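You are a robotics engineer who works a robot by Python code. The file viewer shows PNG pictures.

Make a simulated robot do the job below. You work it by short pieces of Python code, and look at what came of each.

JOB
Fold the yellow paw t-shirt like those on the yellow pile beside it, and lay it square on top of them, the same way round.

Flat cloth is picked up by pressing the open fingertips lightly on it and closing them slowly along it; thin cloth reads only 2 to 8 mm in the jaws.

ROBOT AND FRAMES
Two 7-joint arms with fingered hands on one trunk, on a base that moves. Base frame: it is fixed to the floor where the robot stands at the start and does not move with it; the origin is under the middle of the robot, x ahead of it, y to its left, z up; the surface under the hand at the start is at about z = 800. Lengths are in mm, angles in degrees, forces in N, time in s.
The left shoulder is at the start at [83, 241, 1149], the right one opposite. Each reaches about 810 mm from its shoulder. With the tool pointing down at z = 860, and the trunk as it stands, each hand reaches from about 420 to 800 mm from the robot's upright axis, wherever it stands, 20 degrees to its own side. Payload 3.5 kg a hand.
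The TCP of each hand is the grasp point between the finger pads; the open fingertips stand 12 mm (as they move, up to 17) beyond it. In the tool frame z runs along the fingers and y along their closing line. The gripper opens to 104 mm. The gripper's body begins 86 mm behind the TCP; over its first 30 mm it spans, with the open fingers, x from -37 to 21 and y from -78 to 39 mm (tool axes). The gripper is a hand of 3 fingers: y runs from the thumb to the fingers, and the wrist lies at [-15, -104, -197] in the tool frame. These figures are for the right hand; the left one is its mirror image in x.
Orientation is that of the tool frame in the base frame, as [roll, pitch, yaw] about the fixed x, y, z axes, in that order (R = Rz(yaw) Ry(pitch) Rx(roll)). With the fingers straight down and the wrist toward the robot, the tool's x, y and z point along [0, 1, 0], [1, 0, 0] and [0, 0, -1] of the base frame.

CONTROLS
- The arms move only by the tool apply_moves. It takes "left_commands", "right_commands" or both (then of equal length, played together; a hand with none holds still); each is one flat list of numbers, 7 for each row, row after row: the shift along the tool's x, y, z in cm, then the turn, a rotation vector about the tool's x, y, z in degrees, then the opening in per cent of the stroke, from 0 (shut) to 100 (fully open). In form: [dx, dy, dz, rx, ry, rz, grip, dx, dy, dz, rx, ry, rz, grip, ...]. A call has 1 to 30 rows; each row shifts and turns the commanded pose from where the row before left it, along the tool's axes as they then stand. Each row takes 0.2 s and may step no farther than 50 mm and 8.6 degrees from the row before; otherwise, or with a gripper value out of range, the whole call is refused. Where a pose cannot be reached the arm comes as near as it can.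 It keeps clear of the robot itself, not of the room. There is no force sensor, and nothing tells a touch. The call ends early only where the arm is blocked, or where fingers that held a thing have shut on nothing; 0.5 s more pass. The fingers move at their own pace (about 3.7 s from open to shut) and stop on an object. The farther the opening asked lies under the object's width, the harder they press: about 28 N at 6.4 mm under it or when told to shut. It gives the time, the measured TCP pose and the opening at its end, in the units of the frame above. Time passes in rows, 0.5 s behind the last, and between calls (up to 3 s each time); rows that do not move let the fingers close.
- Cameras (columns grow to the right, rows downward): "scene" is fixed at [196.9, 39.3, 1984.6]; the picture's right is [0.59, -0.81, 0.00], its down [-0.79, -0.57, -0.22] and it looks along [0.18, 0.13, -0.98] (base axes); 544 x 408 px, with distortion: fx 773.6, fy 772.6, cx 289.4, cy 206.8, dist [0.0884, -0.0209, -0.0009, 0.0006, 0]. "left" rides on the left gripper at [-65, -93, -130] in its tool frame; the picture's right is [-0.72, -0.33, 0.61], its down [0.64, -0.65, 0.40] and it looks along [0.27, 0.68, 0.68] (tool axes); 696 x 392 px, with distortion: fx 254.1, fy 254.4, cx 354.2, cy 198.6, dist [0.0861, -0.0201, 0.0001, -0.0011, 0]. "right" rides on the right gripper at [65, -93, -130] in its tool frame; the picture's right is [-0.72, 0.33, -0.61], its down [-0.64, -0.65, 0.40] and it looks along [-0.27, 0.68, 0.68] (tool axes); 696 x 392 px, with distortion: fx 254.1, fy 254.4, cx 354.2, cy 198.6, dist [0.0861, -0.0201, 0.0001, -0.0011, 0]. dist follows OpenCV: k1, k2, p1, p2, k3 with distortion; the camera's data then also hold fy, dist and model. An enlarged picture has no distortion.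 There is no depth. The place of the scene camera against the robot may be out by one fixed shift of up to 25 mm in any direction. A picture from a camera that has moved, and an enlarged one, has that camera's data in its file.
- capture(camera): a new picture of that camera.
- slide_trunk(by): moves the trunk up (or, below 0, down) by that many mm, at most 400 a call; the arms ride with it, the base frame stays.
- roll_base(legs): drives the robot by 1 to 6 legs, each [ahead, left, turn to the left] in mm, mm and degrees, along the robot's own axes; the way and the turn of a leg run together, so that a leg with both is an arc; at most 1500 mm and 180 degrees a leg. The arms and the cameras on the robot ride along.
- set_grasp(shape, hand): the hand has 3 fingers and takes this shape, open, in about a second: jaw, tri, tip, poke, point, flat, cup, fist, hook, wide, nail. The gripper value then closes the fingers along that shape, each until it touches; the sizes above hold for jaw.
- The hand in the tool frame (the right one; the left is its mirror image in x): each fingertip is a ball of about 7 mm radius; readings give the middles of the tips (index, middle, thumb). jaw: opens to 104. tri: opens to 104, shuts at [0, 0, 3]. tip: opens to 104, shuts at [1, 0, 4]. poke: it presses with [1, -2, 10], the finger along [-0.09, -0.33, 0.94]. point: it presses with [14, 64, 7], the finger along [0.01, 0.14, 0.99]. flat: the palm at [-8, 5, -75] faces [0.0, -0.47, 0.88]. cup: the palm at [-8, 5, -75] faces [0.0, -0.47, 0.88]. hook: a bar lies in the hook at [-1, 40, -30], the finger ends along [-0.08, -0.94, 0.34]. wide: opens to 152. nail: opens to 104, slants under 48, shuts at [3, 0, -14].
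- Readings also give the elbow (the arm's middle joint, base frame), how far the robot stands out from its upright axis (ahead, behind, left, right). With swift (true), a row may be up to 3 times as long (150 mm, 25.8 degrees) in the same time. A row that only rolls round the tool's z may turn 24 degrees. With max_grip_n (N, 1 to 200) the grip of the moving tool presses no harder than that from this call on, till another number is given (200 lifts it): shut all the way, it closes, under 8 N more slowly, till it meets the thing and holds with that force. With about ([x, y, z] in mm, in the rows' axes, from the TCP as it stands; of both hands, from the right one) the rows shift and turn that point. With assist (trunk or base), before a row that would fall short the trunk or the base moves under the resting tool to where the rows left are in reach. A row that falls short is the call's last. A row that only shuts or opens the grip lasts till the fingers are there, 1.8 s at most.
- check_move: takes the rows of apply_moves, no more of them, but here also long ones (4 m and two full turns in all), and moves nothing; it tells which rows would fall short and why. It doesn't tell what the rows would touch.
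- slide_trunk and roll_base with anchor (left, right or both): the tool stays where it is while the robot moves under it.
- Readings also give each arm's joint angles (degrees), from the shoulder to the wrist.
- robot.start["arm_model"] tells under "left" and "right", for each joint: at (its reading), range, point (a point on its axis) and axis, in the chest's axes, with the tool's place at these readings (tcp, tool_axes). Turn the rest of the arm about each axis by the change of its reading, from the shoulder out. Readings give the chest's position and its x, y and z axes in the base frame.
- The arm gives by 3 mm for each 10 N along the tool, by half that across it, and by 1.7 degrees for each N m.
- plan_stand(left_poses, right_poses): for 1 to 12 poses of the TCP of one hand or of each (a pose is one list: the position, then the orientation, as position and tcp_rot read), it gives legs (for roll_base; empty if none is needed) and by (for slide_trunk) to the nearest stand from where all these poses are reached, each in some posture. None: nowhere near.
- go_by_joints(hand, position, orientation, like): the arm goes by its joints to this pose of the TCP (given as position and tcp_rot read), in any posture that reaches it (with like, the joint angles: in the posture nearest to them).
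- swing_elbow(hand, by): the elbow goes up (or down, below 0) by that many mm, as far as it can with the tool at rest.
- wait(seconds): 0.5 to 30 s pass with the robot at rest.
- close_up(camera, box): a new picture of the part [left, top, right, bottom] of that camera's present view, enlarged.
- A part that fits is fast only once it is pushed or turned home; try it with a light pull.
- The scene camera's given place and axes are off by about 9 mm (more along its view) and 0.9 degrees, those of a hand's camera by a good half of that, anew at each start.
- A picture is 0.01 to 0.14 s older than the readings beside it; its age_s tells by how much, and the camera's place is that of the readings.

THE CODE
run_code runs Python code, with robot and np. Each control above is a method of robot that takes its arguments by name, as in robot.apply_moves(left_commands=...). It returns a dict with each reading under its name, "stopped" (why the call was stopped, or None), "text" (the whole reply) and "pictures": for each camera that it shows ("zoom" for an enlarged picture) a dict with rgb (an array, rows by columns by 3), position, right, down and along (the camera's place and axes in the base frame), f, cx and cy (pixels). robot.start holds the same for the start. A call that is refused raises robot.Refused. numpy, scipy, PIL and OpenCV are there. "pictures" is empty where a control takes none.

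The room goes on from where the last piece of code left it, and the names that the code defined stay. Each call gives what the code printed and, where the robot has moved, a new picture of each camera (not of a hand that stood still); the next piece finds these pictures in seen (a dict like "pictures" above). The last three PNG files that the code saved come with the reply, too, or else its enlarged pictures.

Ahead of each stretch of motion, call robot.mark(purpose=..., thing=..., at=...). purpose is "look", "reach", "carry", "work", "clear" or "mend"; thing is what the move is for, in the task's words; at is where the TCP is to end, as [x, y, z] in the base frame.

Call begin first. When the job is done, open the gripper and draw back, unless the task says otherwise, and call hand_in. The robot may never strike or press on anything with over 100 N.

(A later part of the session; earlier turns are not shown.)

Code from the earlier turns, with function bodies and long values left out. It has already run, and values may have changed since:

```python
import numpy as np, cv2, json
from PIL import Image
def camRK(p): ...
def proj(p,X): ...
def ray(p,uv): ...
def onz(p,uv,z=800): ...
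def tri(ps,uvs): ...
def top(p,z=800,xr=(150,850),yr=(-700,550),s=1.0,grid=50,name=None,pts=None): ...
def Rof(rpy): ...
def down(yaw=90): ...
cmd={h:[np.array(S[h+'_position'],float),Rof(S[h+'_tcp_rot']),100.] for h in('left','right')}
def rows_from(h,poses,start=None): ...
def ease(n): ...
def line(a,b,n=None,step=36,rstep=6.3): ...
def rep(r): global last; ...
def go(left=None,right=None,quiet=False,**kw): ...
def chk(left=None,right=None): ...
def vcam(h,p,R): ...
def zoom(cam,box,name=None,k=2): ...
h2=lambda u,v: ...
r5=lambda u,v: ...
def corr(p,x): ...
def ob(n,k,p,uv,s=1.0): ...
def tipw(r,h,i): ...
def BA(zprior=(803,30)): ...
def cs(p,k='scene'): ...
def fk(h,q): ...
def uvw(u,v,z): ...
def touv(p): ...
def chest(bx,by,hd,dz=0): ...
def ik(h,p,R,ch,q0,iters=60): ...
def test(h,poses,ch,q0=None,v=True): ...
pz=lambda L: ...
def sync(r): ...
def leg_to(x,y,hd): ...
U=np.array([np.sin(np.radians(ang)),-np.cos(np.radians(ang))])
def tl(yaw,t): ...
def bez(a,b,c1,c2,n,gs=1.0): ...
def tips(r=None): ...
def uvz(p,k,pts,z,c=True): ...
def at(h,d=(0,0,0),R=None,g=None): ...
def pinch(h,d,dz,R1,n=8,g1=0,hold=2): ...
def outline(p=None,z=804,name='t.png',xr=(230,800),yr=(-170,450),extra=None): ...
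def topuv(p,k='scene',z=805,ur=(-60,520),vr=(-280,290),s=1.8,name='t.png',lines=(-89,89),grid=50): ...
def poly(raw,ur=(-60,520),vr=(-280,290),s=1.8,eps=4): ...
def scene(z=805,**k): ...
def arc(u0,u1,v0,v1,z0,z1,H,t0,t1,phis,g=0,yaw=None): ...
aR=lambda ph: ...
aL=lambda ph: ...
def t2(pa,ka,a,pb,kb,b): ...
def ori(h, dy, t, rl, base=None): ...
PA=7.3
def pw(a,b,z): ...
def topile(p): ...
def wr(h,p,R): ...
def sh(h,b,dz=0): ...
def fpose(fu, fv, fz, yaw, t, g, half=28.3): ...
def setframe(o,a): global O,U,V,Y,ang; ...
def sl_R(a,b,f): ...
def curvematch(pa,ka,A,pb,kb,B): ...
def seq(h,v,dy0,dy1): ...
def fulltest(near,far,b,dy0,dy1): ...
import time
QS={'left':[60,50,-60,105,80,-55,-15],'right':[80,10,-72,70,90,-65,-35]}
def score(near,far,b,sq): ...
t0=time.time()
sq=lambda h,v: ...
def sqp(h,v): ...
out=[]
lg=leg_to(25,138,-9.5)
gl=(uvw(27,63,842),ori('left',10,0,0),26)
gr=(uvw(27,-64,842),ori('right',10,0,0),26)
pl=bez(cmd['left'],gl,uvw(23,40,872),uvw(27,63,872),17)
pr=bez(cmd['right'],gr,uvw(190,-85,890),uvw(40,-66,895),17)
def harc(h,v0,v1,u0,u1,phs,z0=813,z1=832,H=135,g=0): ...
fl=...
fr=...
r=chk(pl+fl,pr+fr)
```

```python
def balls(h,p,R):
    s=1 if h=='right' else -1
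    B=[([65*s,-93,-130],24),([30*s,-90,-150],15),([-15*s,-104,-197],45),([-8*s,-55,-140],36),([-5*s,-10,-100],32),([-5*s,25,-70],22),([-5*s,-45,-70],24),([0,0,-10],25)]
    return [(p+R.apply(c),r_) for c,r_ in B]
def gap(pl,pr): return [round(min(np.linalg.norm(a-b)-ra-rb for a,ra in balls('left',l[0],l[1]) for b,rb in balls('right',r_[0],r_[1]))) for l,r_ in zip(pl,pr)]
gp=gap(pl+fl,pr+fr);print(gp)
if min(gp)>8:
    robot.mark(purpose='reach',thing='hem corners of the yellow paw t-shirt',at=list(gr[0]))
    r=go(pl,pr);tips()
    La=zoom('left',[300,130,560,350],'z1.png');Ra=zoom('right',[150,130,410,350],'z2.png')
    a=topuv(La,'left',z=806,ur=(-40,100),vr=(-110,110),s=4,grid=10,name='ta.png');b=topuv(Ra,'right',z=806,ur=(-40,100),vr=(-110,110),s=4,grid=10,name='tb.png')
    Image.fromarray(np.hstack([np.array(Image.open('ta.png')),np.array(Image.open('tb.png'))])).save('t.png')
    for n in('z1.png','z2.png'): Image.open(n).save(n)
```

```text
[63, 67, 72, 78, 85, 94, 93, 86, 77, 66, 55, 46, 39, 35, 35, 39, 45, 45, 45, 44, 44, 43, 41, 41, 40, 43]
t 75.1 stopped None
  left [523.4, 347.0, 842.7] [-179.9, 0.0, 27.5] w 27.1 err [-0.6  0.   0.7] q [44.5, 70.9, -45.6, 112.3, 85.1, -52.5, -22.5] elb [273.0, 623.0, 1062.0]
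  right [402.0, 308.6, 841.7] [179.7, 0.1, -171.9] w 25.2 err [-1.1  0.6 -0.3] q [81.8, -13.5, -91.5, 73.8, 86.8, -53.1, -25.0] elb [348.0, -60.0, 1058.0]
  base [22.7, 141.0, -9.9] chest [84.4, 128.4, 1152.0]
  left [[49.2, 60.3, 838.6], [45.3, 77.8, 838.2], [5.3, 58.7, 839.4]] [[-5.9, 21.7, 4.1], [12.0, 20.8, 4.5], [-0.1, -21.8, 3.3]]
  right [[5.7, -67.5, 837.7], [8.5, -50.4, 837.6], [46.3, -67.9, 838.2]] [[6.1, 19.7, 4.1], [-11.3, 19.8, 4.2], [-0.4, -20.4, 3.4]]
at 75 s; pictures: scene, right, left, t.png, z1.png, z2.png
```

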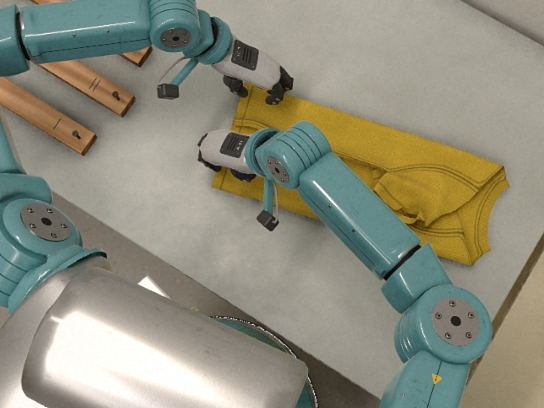

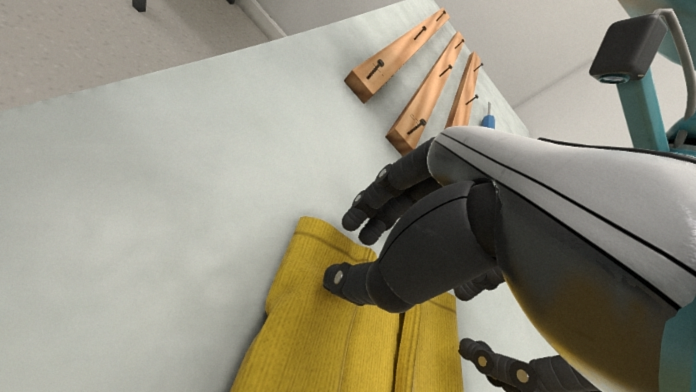

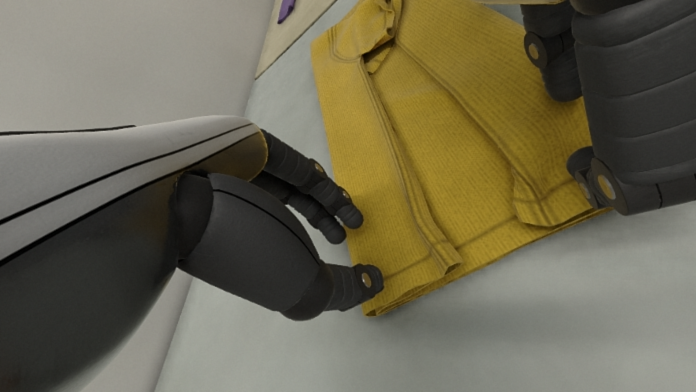

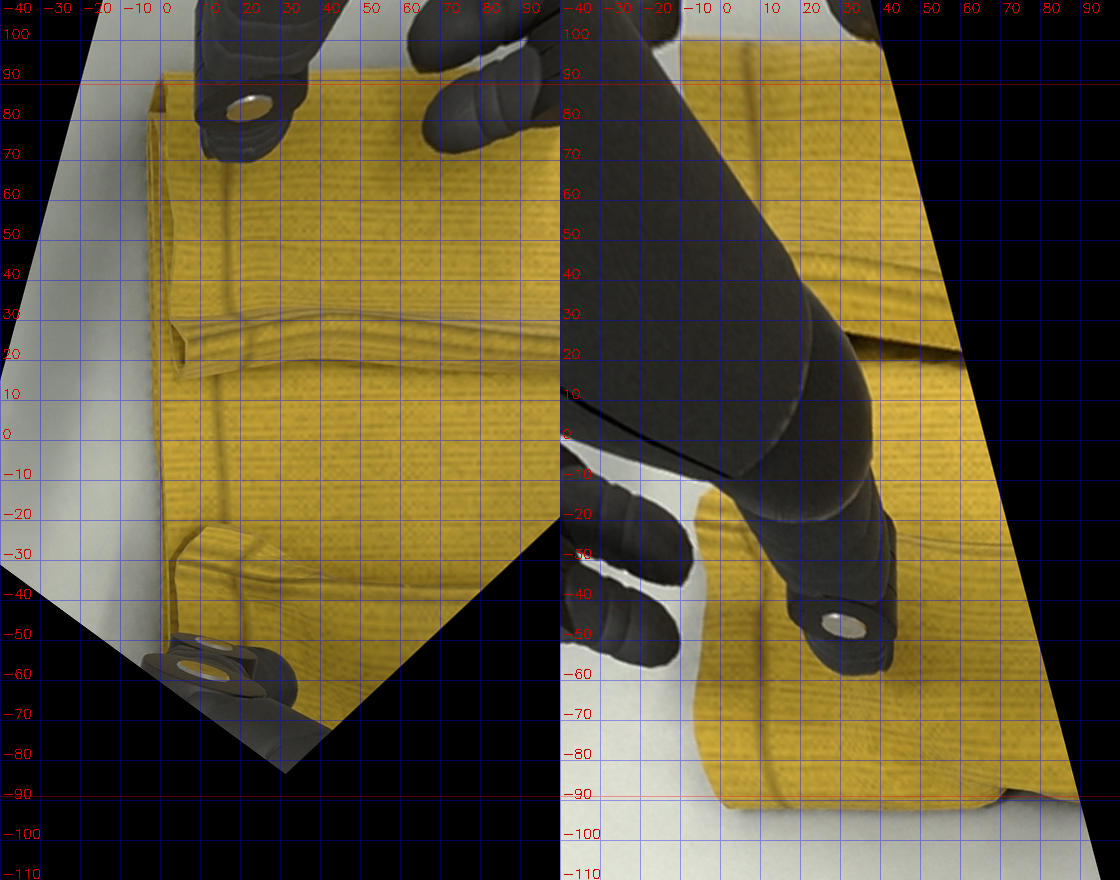

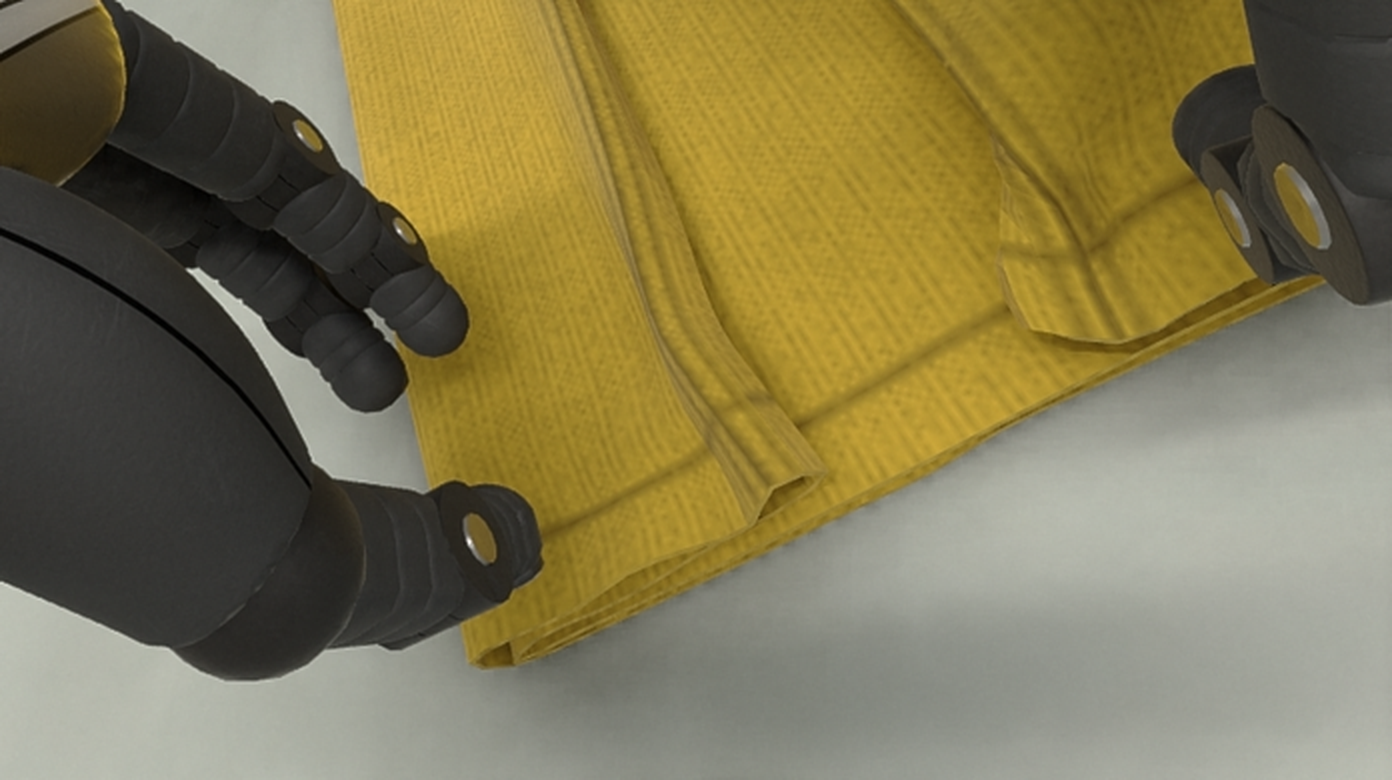

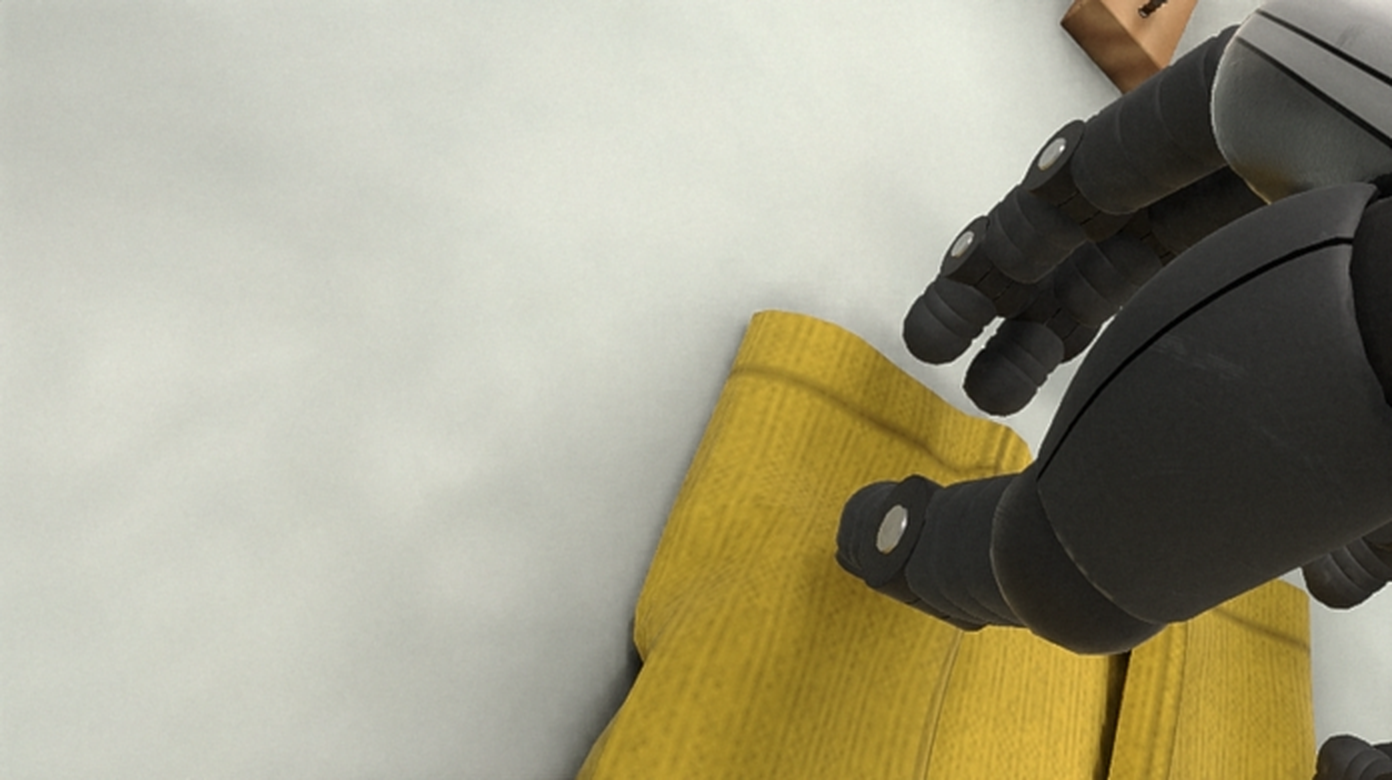

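```python
gl=(uvw(26.5,64,813.5),ori('left',10,1,0),26);gr=(uvw(27,-64,813.5),ori('right',10,1,0),26)
r=go(line(cmd['left'],gl,4),line(cmd['right'],gr,4));tips()
La=zoom('left',[300,130,560,350],'z1.png');Ra=zoom('right',[190,150,410,350],'z2.png')
```

```text
t 76.2 stopped None
  left [524.7, 347.2, 815.9] [179.0, -0.2, 28.1] w 27.1 err [-0.1 -0.5  2.4] q [41.2, 69.7, -46.6, 110.1, 83.7, -47.9, -24.6] elb [270.0, 621.1, 1053.0]
  right [402.6, 308.1, 815.7] [179.1, 0.2, -172.0] w 25.6 err [-0.5  0.1  2.2] q [78.4, -13.5, -92.7, 71.5, 85.7, -51.0, -27.8] elb [342.0, -60.0, 1042.0]
  base [22.7, 141.1, -9.9] chest [83.8, 128.3, 1152.2]
  left [[49.5, 61.8, 812.2], [43.8, 79.3, 812.6], [5.6, 59.8, 812.2]] [[-5.9, 21.7, 4.1], [12.3, 19.2, 3.7], [-0.1, -21.8, 3.3]]
  right [[6.3, -67.1, 811.9], [9.1, -49.9, 811.9], [46.9, -67.5, 812.0]] [[6.1, 19.7, 4.1], [-11.3, 19.8, 4.2], [-0.4, -20.4, 3.4]]
at 76 s; pictures: scene, right, left, z1.png, z2.png
```

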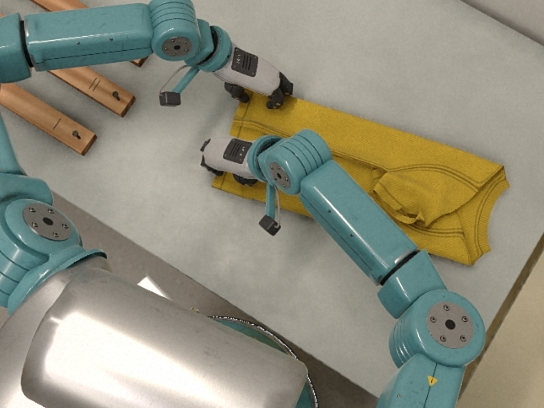

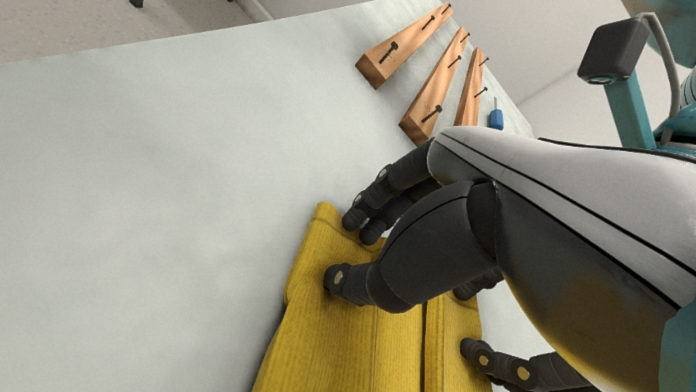

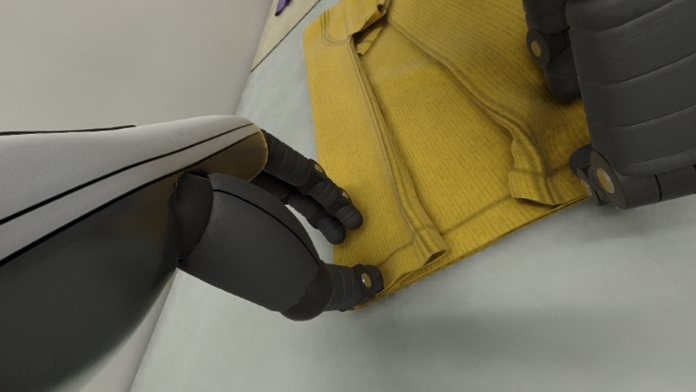

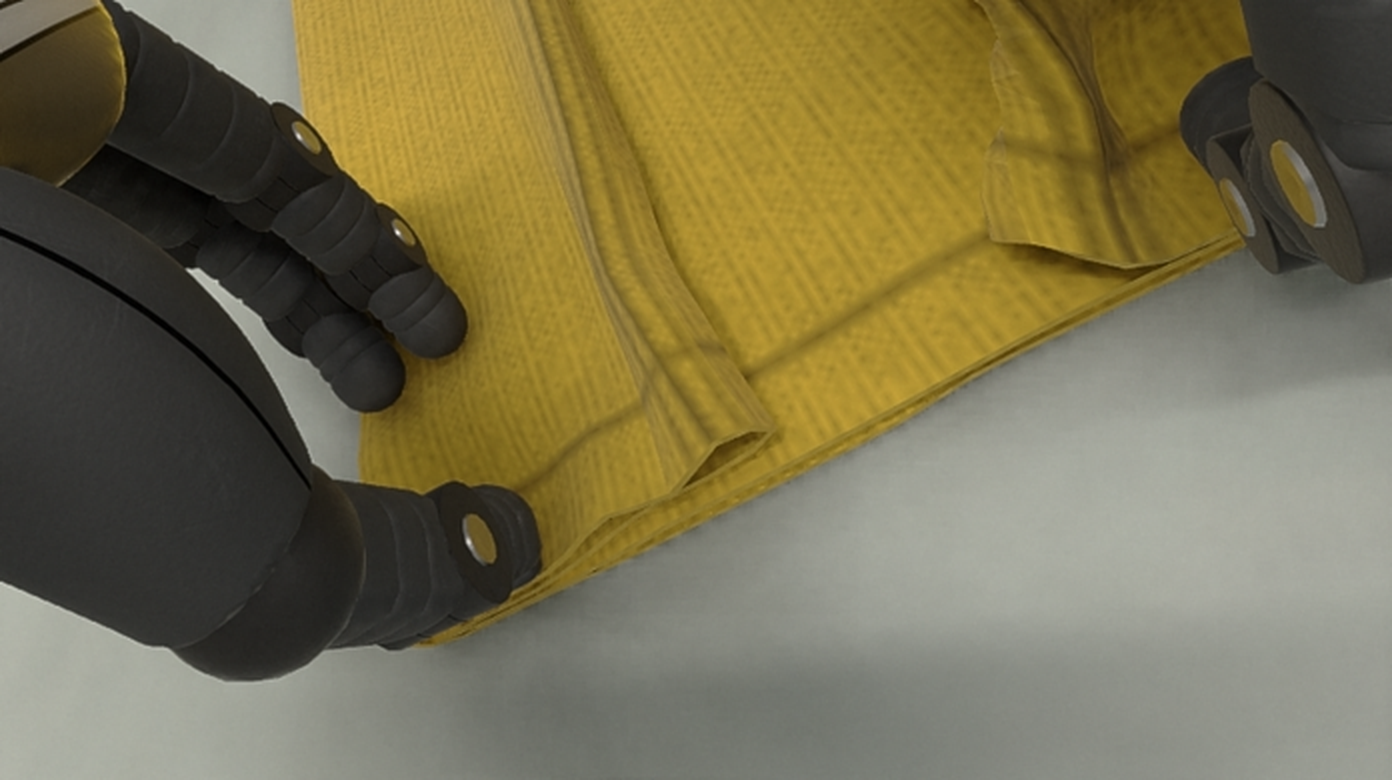

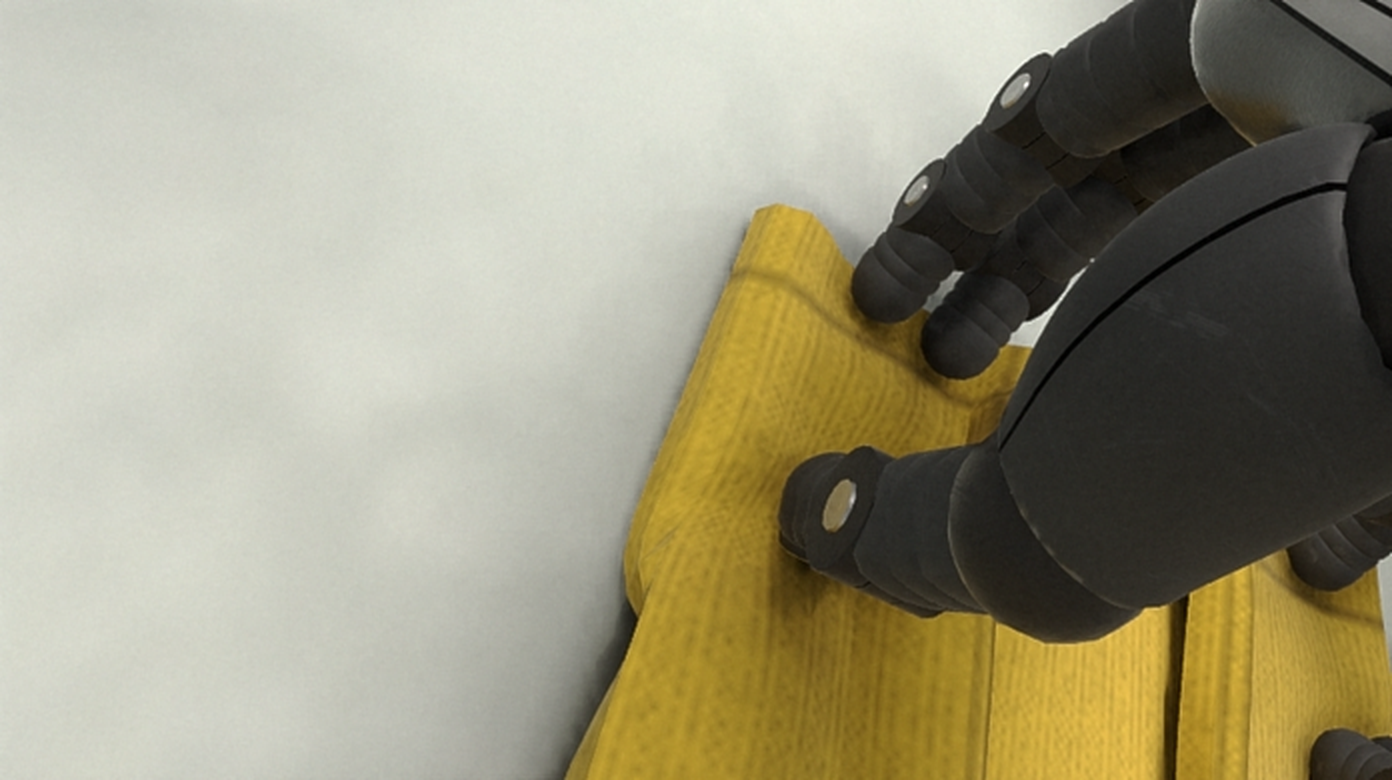

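```python
def pinch2(h,dvec,dz,R1,n,hold=2):
    p,R,g=cmd[h];out=[]
    for i in range(1,n+1):
        t=i/n;out.append((p+np.r_[np.array(dvec)*t,dz*t],sl_R(R,R1,t),g*(1-t)))
    return out+[out[-1]]*hold
robot.mark(purpose='reach',thing='hem corners of the yellow paw t-shirt',at=list(uvw(38,-64,813)))
r=go(pinch2('left',U*11,-1,ori('left',10,3,0),6),pinch2('right',U*11,-1,ori('right',10,3,0),6),max_grip_n=11);tips()
La=zoom('left',[300,130,560,350],'z1.png');Ra=zoom('right',[190,150,410,350],'z2.png')
```

```text
t 78.3 stopped None
  left [527.8, 337.6, 814.2] [177.1, -0.1, 27.8] w 12.4 err [-0.3  0.3  1.7] q [40.8, 68.7, -46.5, 109.7, 83.9, -46.3, -25.3] elb [271.0, 618.0, 1048.0]
  right [405.4, 297.8, 814.1] [176.8, 0.0, -172.0] w 12.6 err [-1.1  0.2  1.6] q [77.1, -10.2, -91.7, 73.9, 86.4, -49.8, -29.8] elb [342.0, -76.0, 1034.0]
  base [22.7, 141.0, -9.9] chest [84.1, 128.4, 1152.0]
  left [[47.5, 60.1, 813.2], [44.6, 75.9, 813.1], [31.5, 62.7, 813.2]] [[-5.4, 9.6, 1.5], [10.6, 9.4, 1.6], [-0.1, -5.7, 0.7]]
  right [[26.2, -69.3, 812.9], [27.1, -51.6, 811.7], [43.4, -66.7, 813.8]] [[6.2, 10.3, 1.8], [-11.4, 12.3, 3.1], [0.7, -6.2, 0.0]]
at 78 s; pictures: scene, right, left, z1.png, z2.png
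```

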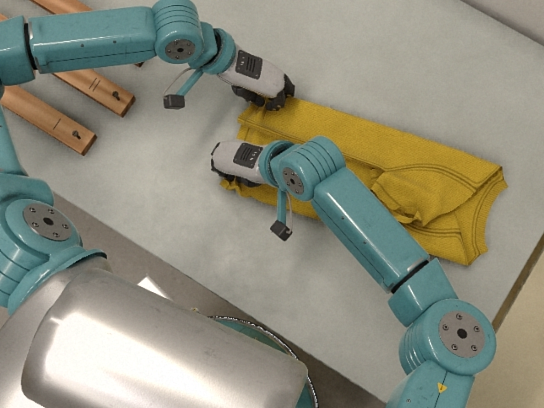

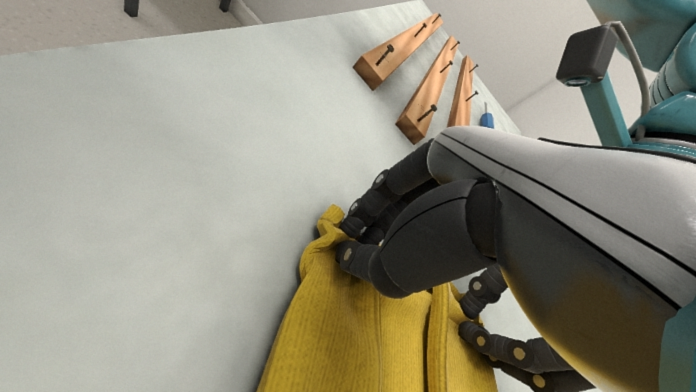

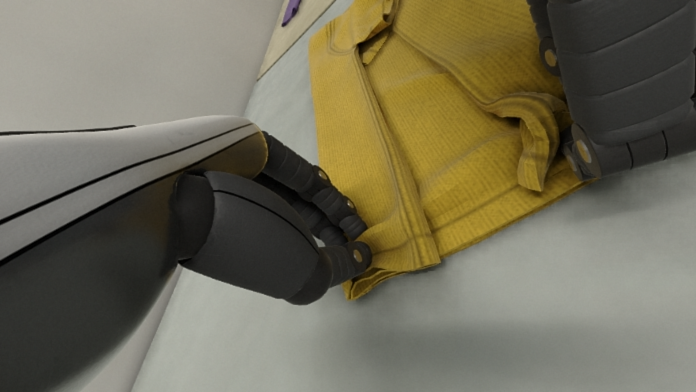

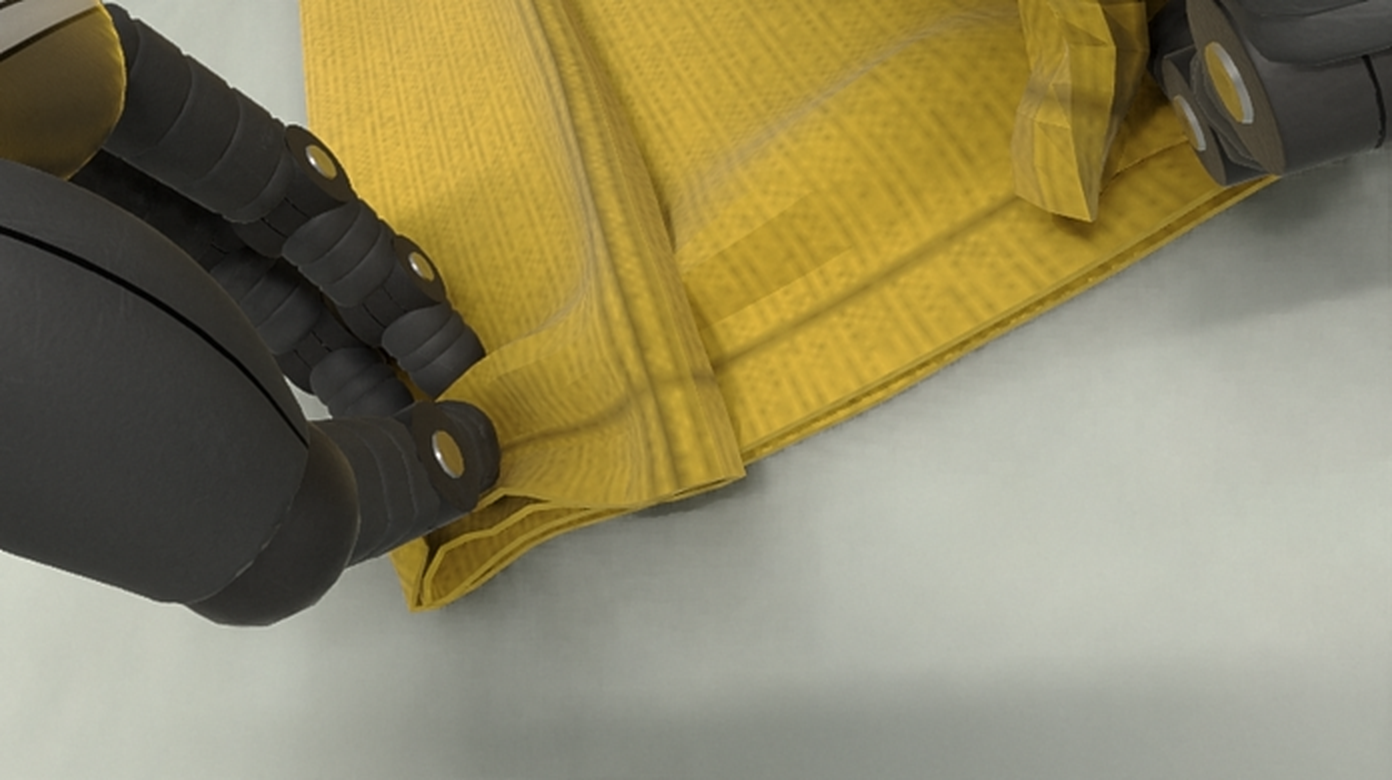

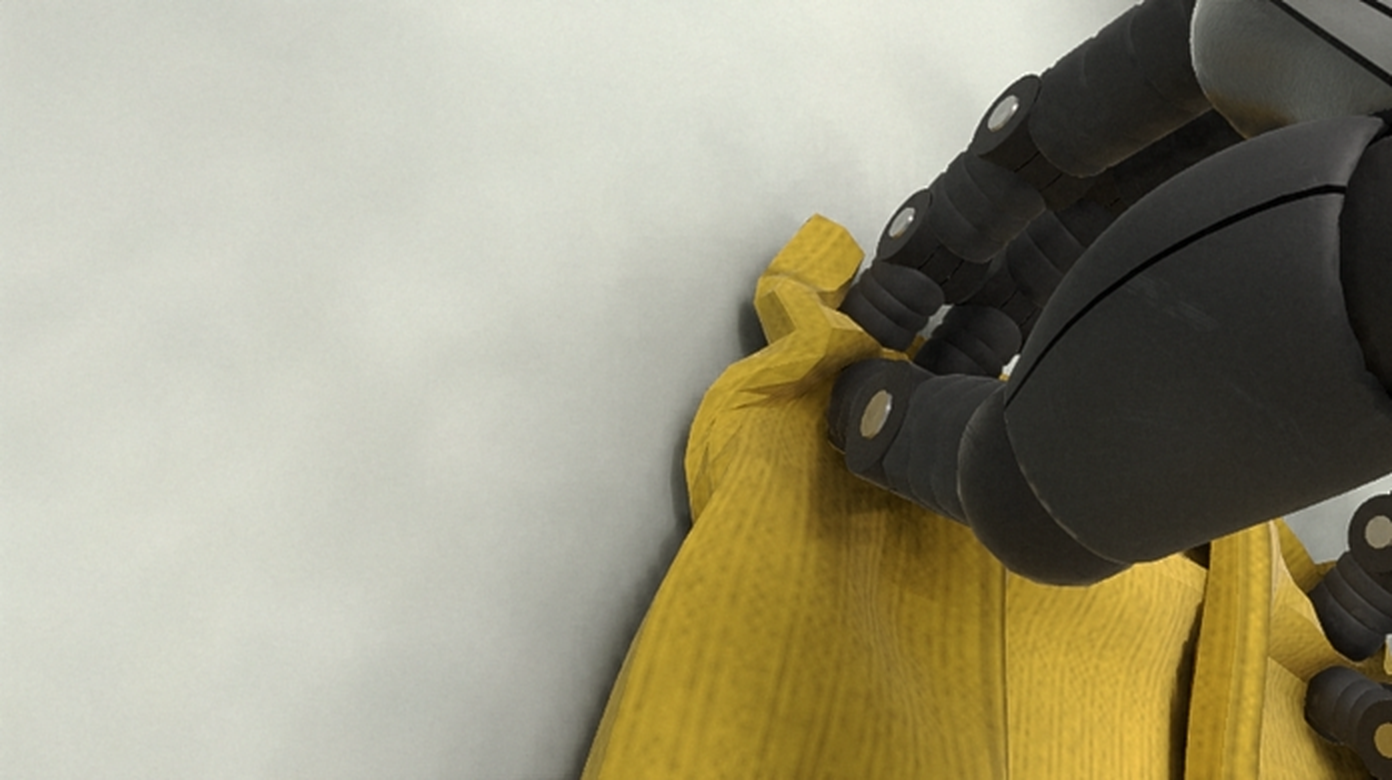

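```python
def harc(h,v0,v1,u0,u1,phs,z0=812.5,z1=834,H=138,g=0):
    s=1 if h=='left' else -1;out=[]
    for ph in phs:
        c=(1-np.cos(np.radians(ph)))/2;sn=np.sin(np.radians(ph))
        t=3+(min(1,ph/40)*(7*s)*(1-c))+(-14*s-3)*c
        out.append((uvw(u0+(u1-u0)*c+6*np.sin(np.radians(min(180,ph*2)))**2,v0+(v1-v0)*c,z0+(z1-z0)*c+H*sn),ori(h,10,t,4*c),g))
    return out
AL=lambda ph:harc('left',64,60,37.5,382,ph);AR=lambda ph:harc('right',-64,-67,38,380,ph)
ph=[2,6,12,20,29,38,46,52]
r=chk(AL(ph+[80,110,140,180]),AR(ph+[80,110,140,180]))
if 'every row' in r['text']:
    robot.mark(purpose='work',thing='fold the hem of the yellow paw t-shirt up to its shoulders',at=list(AR([180])[0][0]))
    r=go(AL(ph),AR(ph));tips()
    La=zoom('left',[300,110,640,380],'z1.png');Ra=zoom('right',[150,150,450,392],'z2.png')
```

```text
every row is in reach
left fingertips at the last pose, as now bent (base frame): [[629.0, -2.0, 829.0], [644.0, 5.0, 830.0], [626.0, 13.0, 834.0]]
right fingertips at the last pose, as now bent (base frame): [[501.0, -20.0, 834.0], [518.0, -15.0, 835.0], [508.0, -34.0, 833.0]]
t 80.4 stopped None
  left [549.6, 268.3, 925.4] [174.7, -0.7, 28.0] w 9.4 err [ 0.2 -0.3  0. ] q [58.5, 60.2, -45.3, 114.7, 80.3, -62.0, -8.6] elb [323.0, 587.0, 1052.0]
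  right [427.7, 228.9, 925.8] [-179.4, 0.8, -172.1] w 10.5 err [-0.1 -0.5  0.4] q [90.4, 0.1, -83.5, 87.4, 93.4, -62.0, -24.3] elb [362.0, -134.0, 1100.0]
  base [22.7, 141.1, -9.9] chest [84.7, 128.5, 1151.3]
  left [[120.0, 59.0, 923.7], [118.3, 75.5, 924.1], [104.2, 62.2, 924.2]] [[-6.0, 9.2, 2.5], [10.5, 10.4, 2.4], [-0.1, -5.7, 0.7]]
  right [[100.0, -69.1, 922.6], [102.9, -52.6, 923.7], [115.8, -66.6, 925.9]] [[6.0, 9.0, 3.0], [-10.8, 9.0, 2.2], [0.7, -6.2, 0.0]]
at 81 s; pictures: scene, right, left, z1.png, z2.png
```

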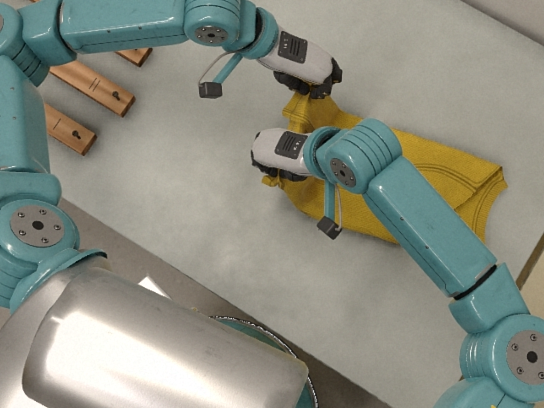

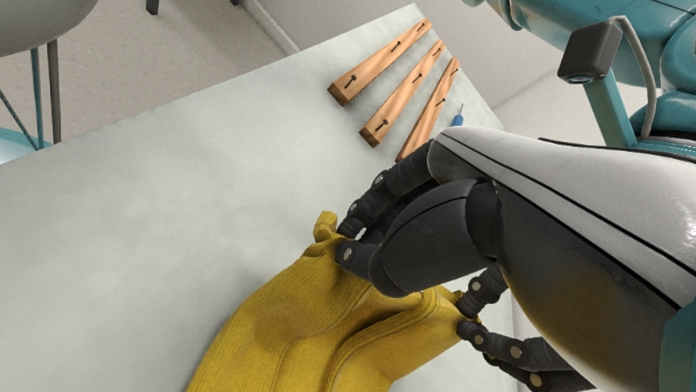

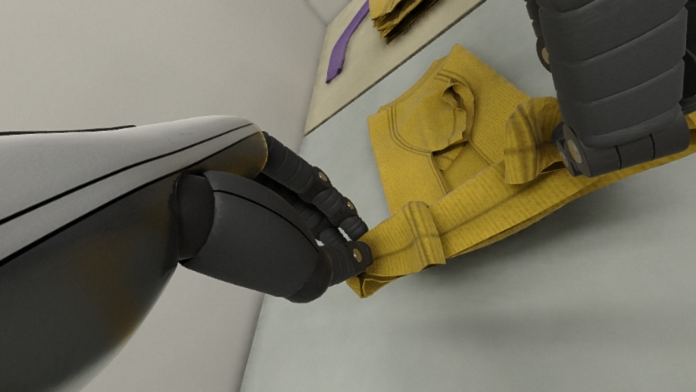

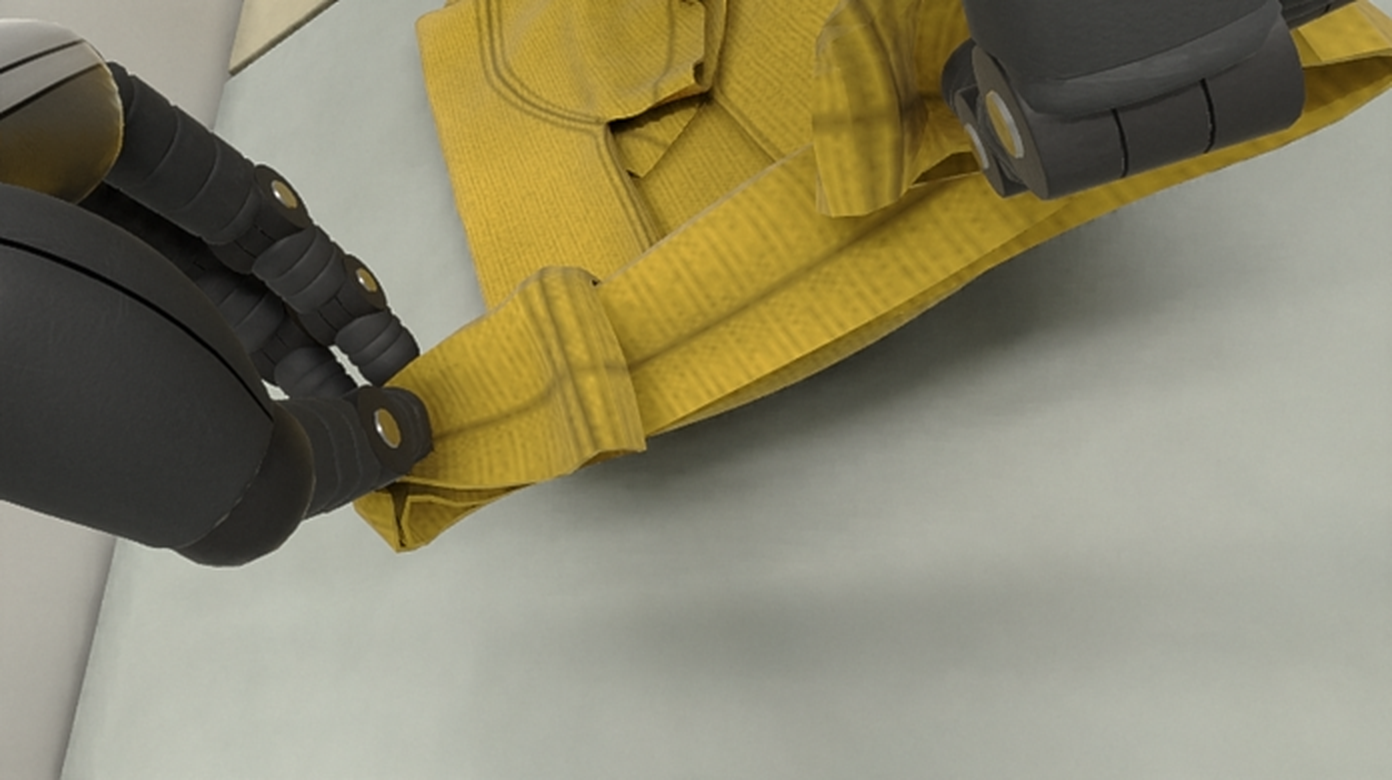

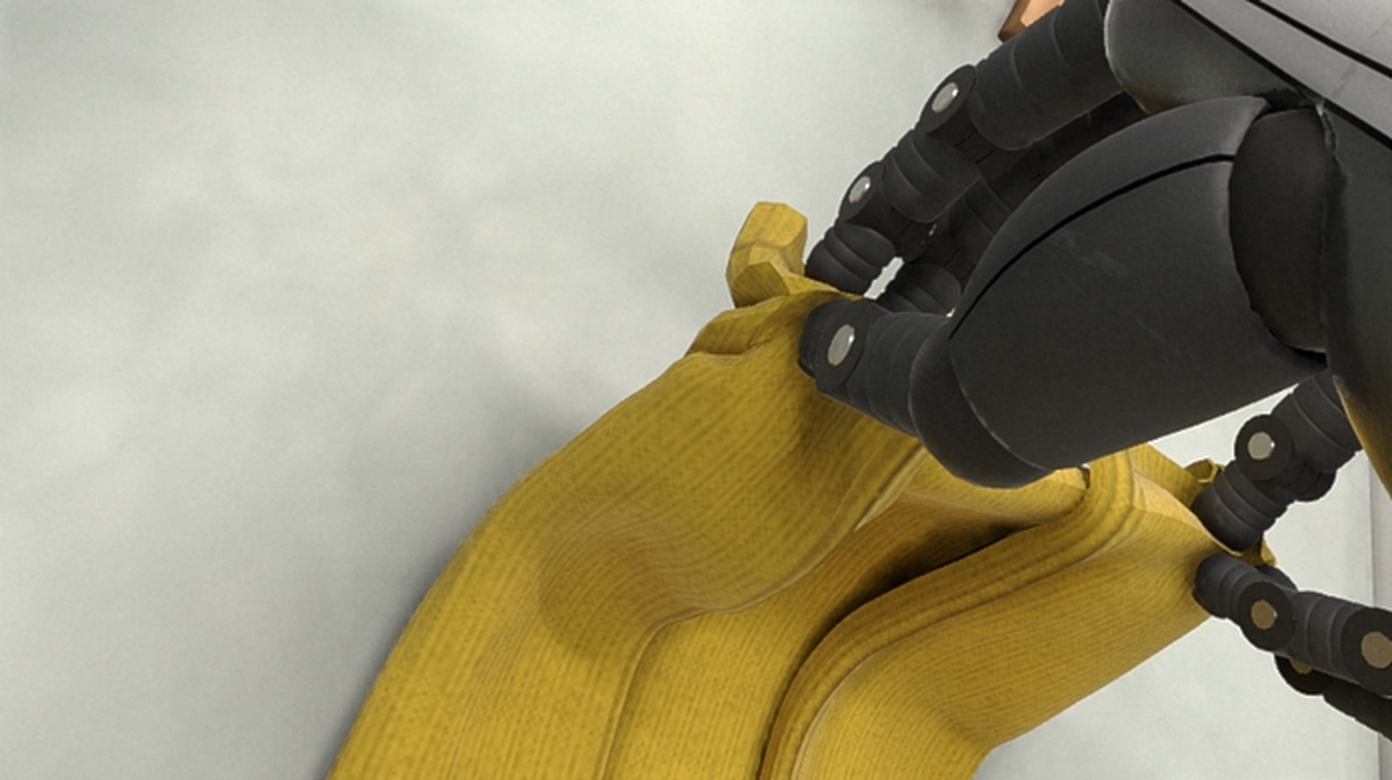

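```python
ph=[58,67,78,90,102,114,126,138,149,159,168,175,180]
r=go(AL(ph),AR(ph));tips()
scene(z=815,vr=(-160,220),s=2.2)
La=zoom('left',[300,110,640,392],'z1.png');Ra=zoom('right',[100,110,450,392],'z2.png')
```

```text
t 83.8 stopped None
  left [629.4, 8.5, 833.9] [-166.1, -4.1, 27.7] w 9.4 err [-0.5  0.4 -0.1] q [83.8, -3.8, -75.8, 42.7, 67.2, -64.6, -8.5] elb [421.0, 267.0, 1071.0]
  right [507.9, -29.2, 834.1] [166.3, 3.9, -172.3] w 10.3 err [-0.5 -0.3  0.1] q [70.8, 32.4, -69.3, 75.3, 114.2, -69.4, -80.7] elb [277.0, -289.0, 1026.0]
  base [22.7, 141.1, -9.9] chest [84.5, 128.5, 1151.7]
  left [[390.7, 55.5, 828.8], [387.7, 72.0, 830.3], [375.9, 58.5, 834.6]] [[-6.0, 9.2, 2.5], [10.9, 9.1, 2.3], [-0.1, -5.7, 0.7]]
  right [[369.8, -71.8, 832.9], [372.9, -55.4, 834.8], [385.9, -69.3, 832.6]] [[6.0, 9.0, 3.0], [-10.8, 9.0, 2.2], [0.7, -6.2, 0.0]]
[[224, 62], [224, -42], [228, -84], [232, -91], [261, -89], [348, -95], [407, -92], [414, -89], [420, -74], [404, -74], [406, -75], [405, -77], [400, -72], [389, -72], [387, -77], [380, -68], [373, -77], [372, -73], [360, -71], [357, -68], [359, -50], [356, -45], [349, -41], [354, -25], [380, -24], [379, -22], [384, -23], [388, -18], [404, -10], [420, -10], [424, 20], [430, 37], [437, 45], [430, 56], [426, 53], [426, 62], [417, 61], [405, 46], [410, 59], [395, 54], [392, 41], [399, 44], [392, 35], [387, 46], [387, 62], [380, 58], [368, 61], [363, 40], [369, 35], [369, 27], [363, 20], [345, 13], [341, 15], [336, 31], [344, 40], [354, 75], [352, 82], [310, 89]]
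at 86 s; pictures: scene, right, left, t.png, z1.png, z2.png
```

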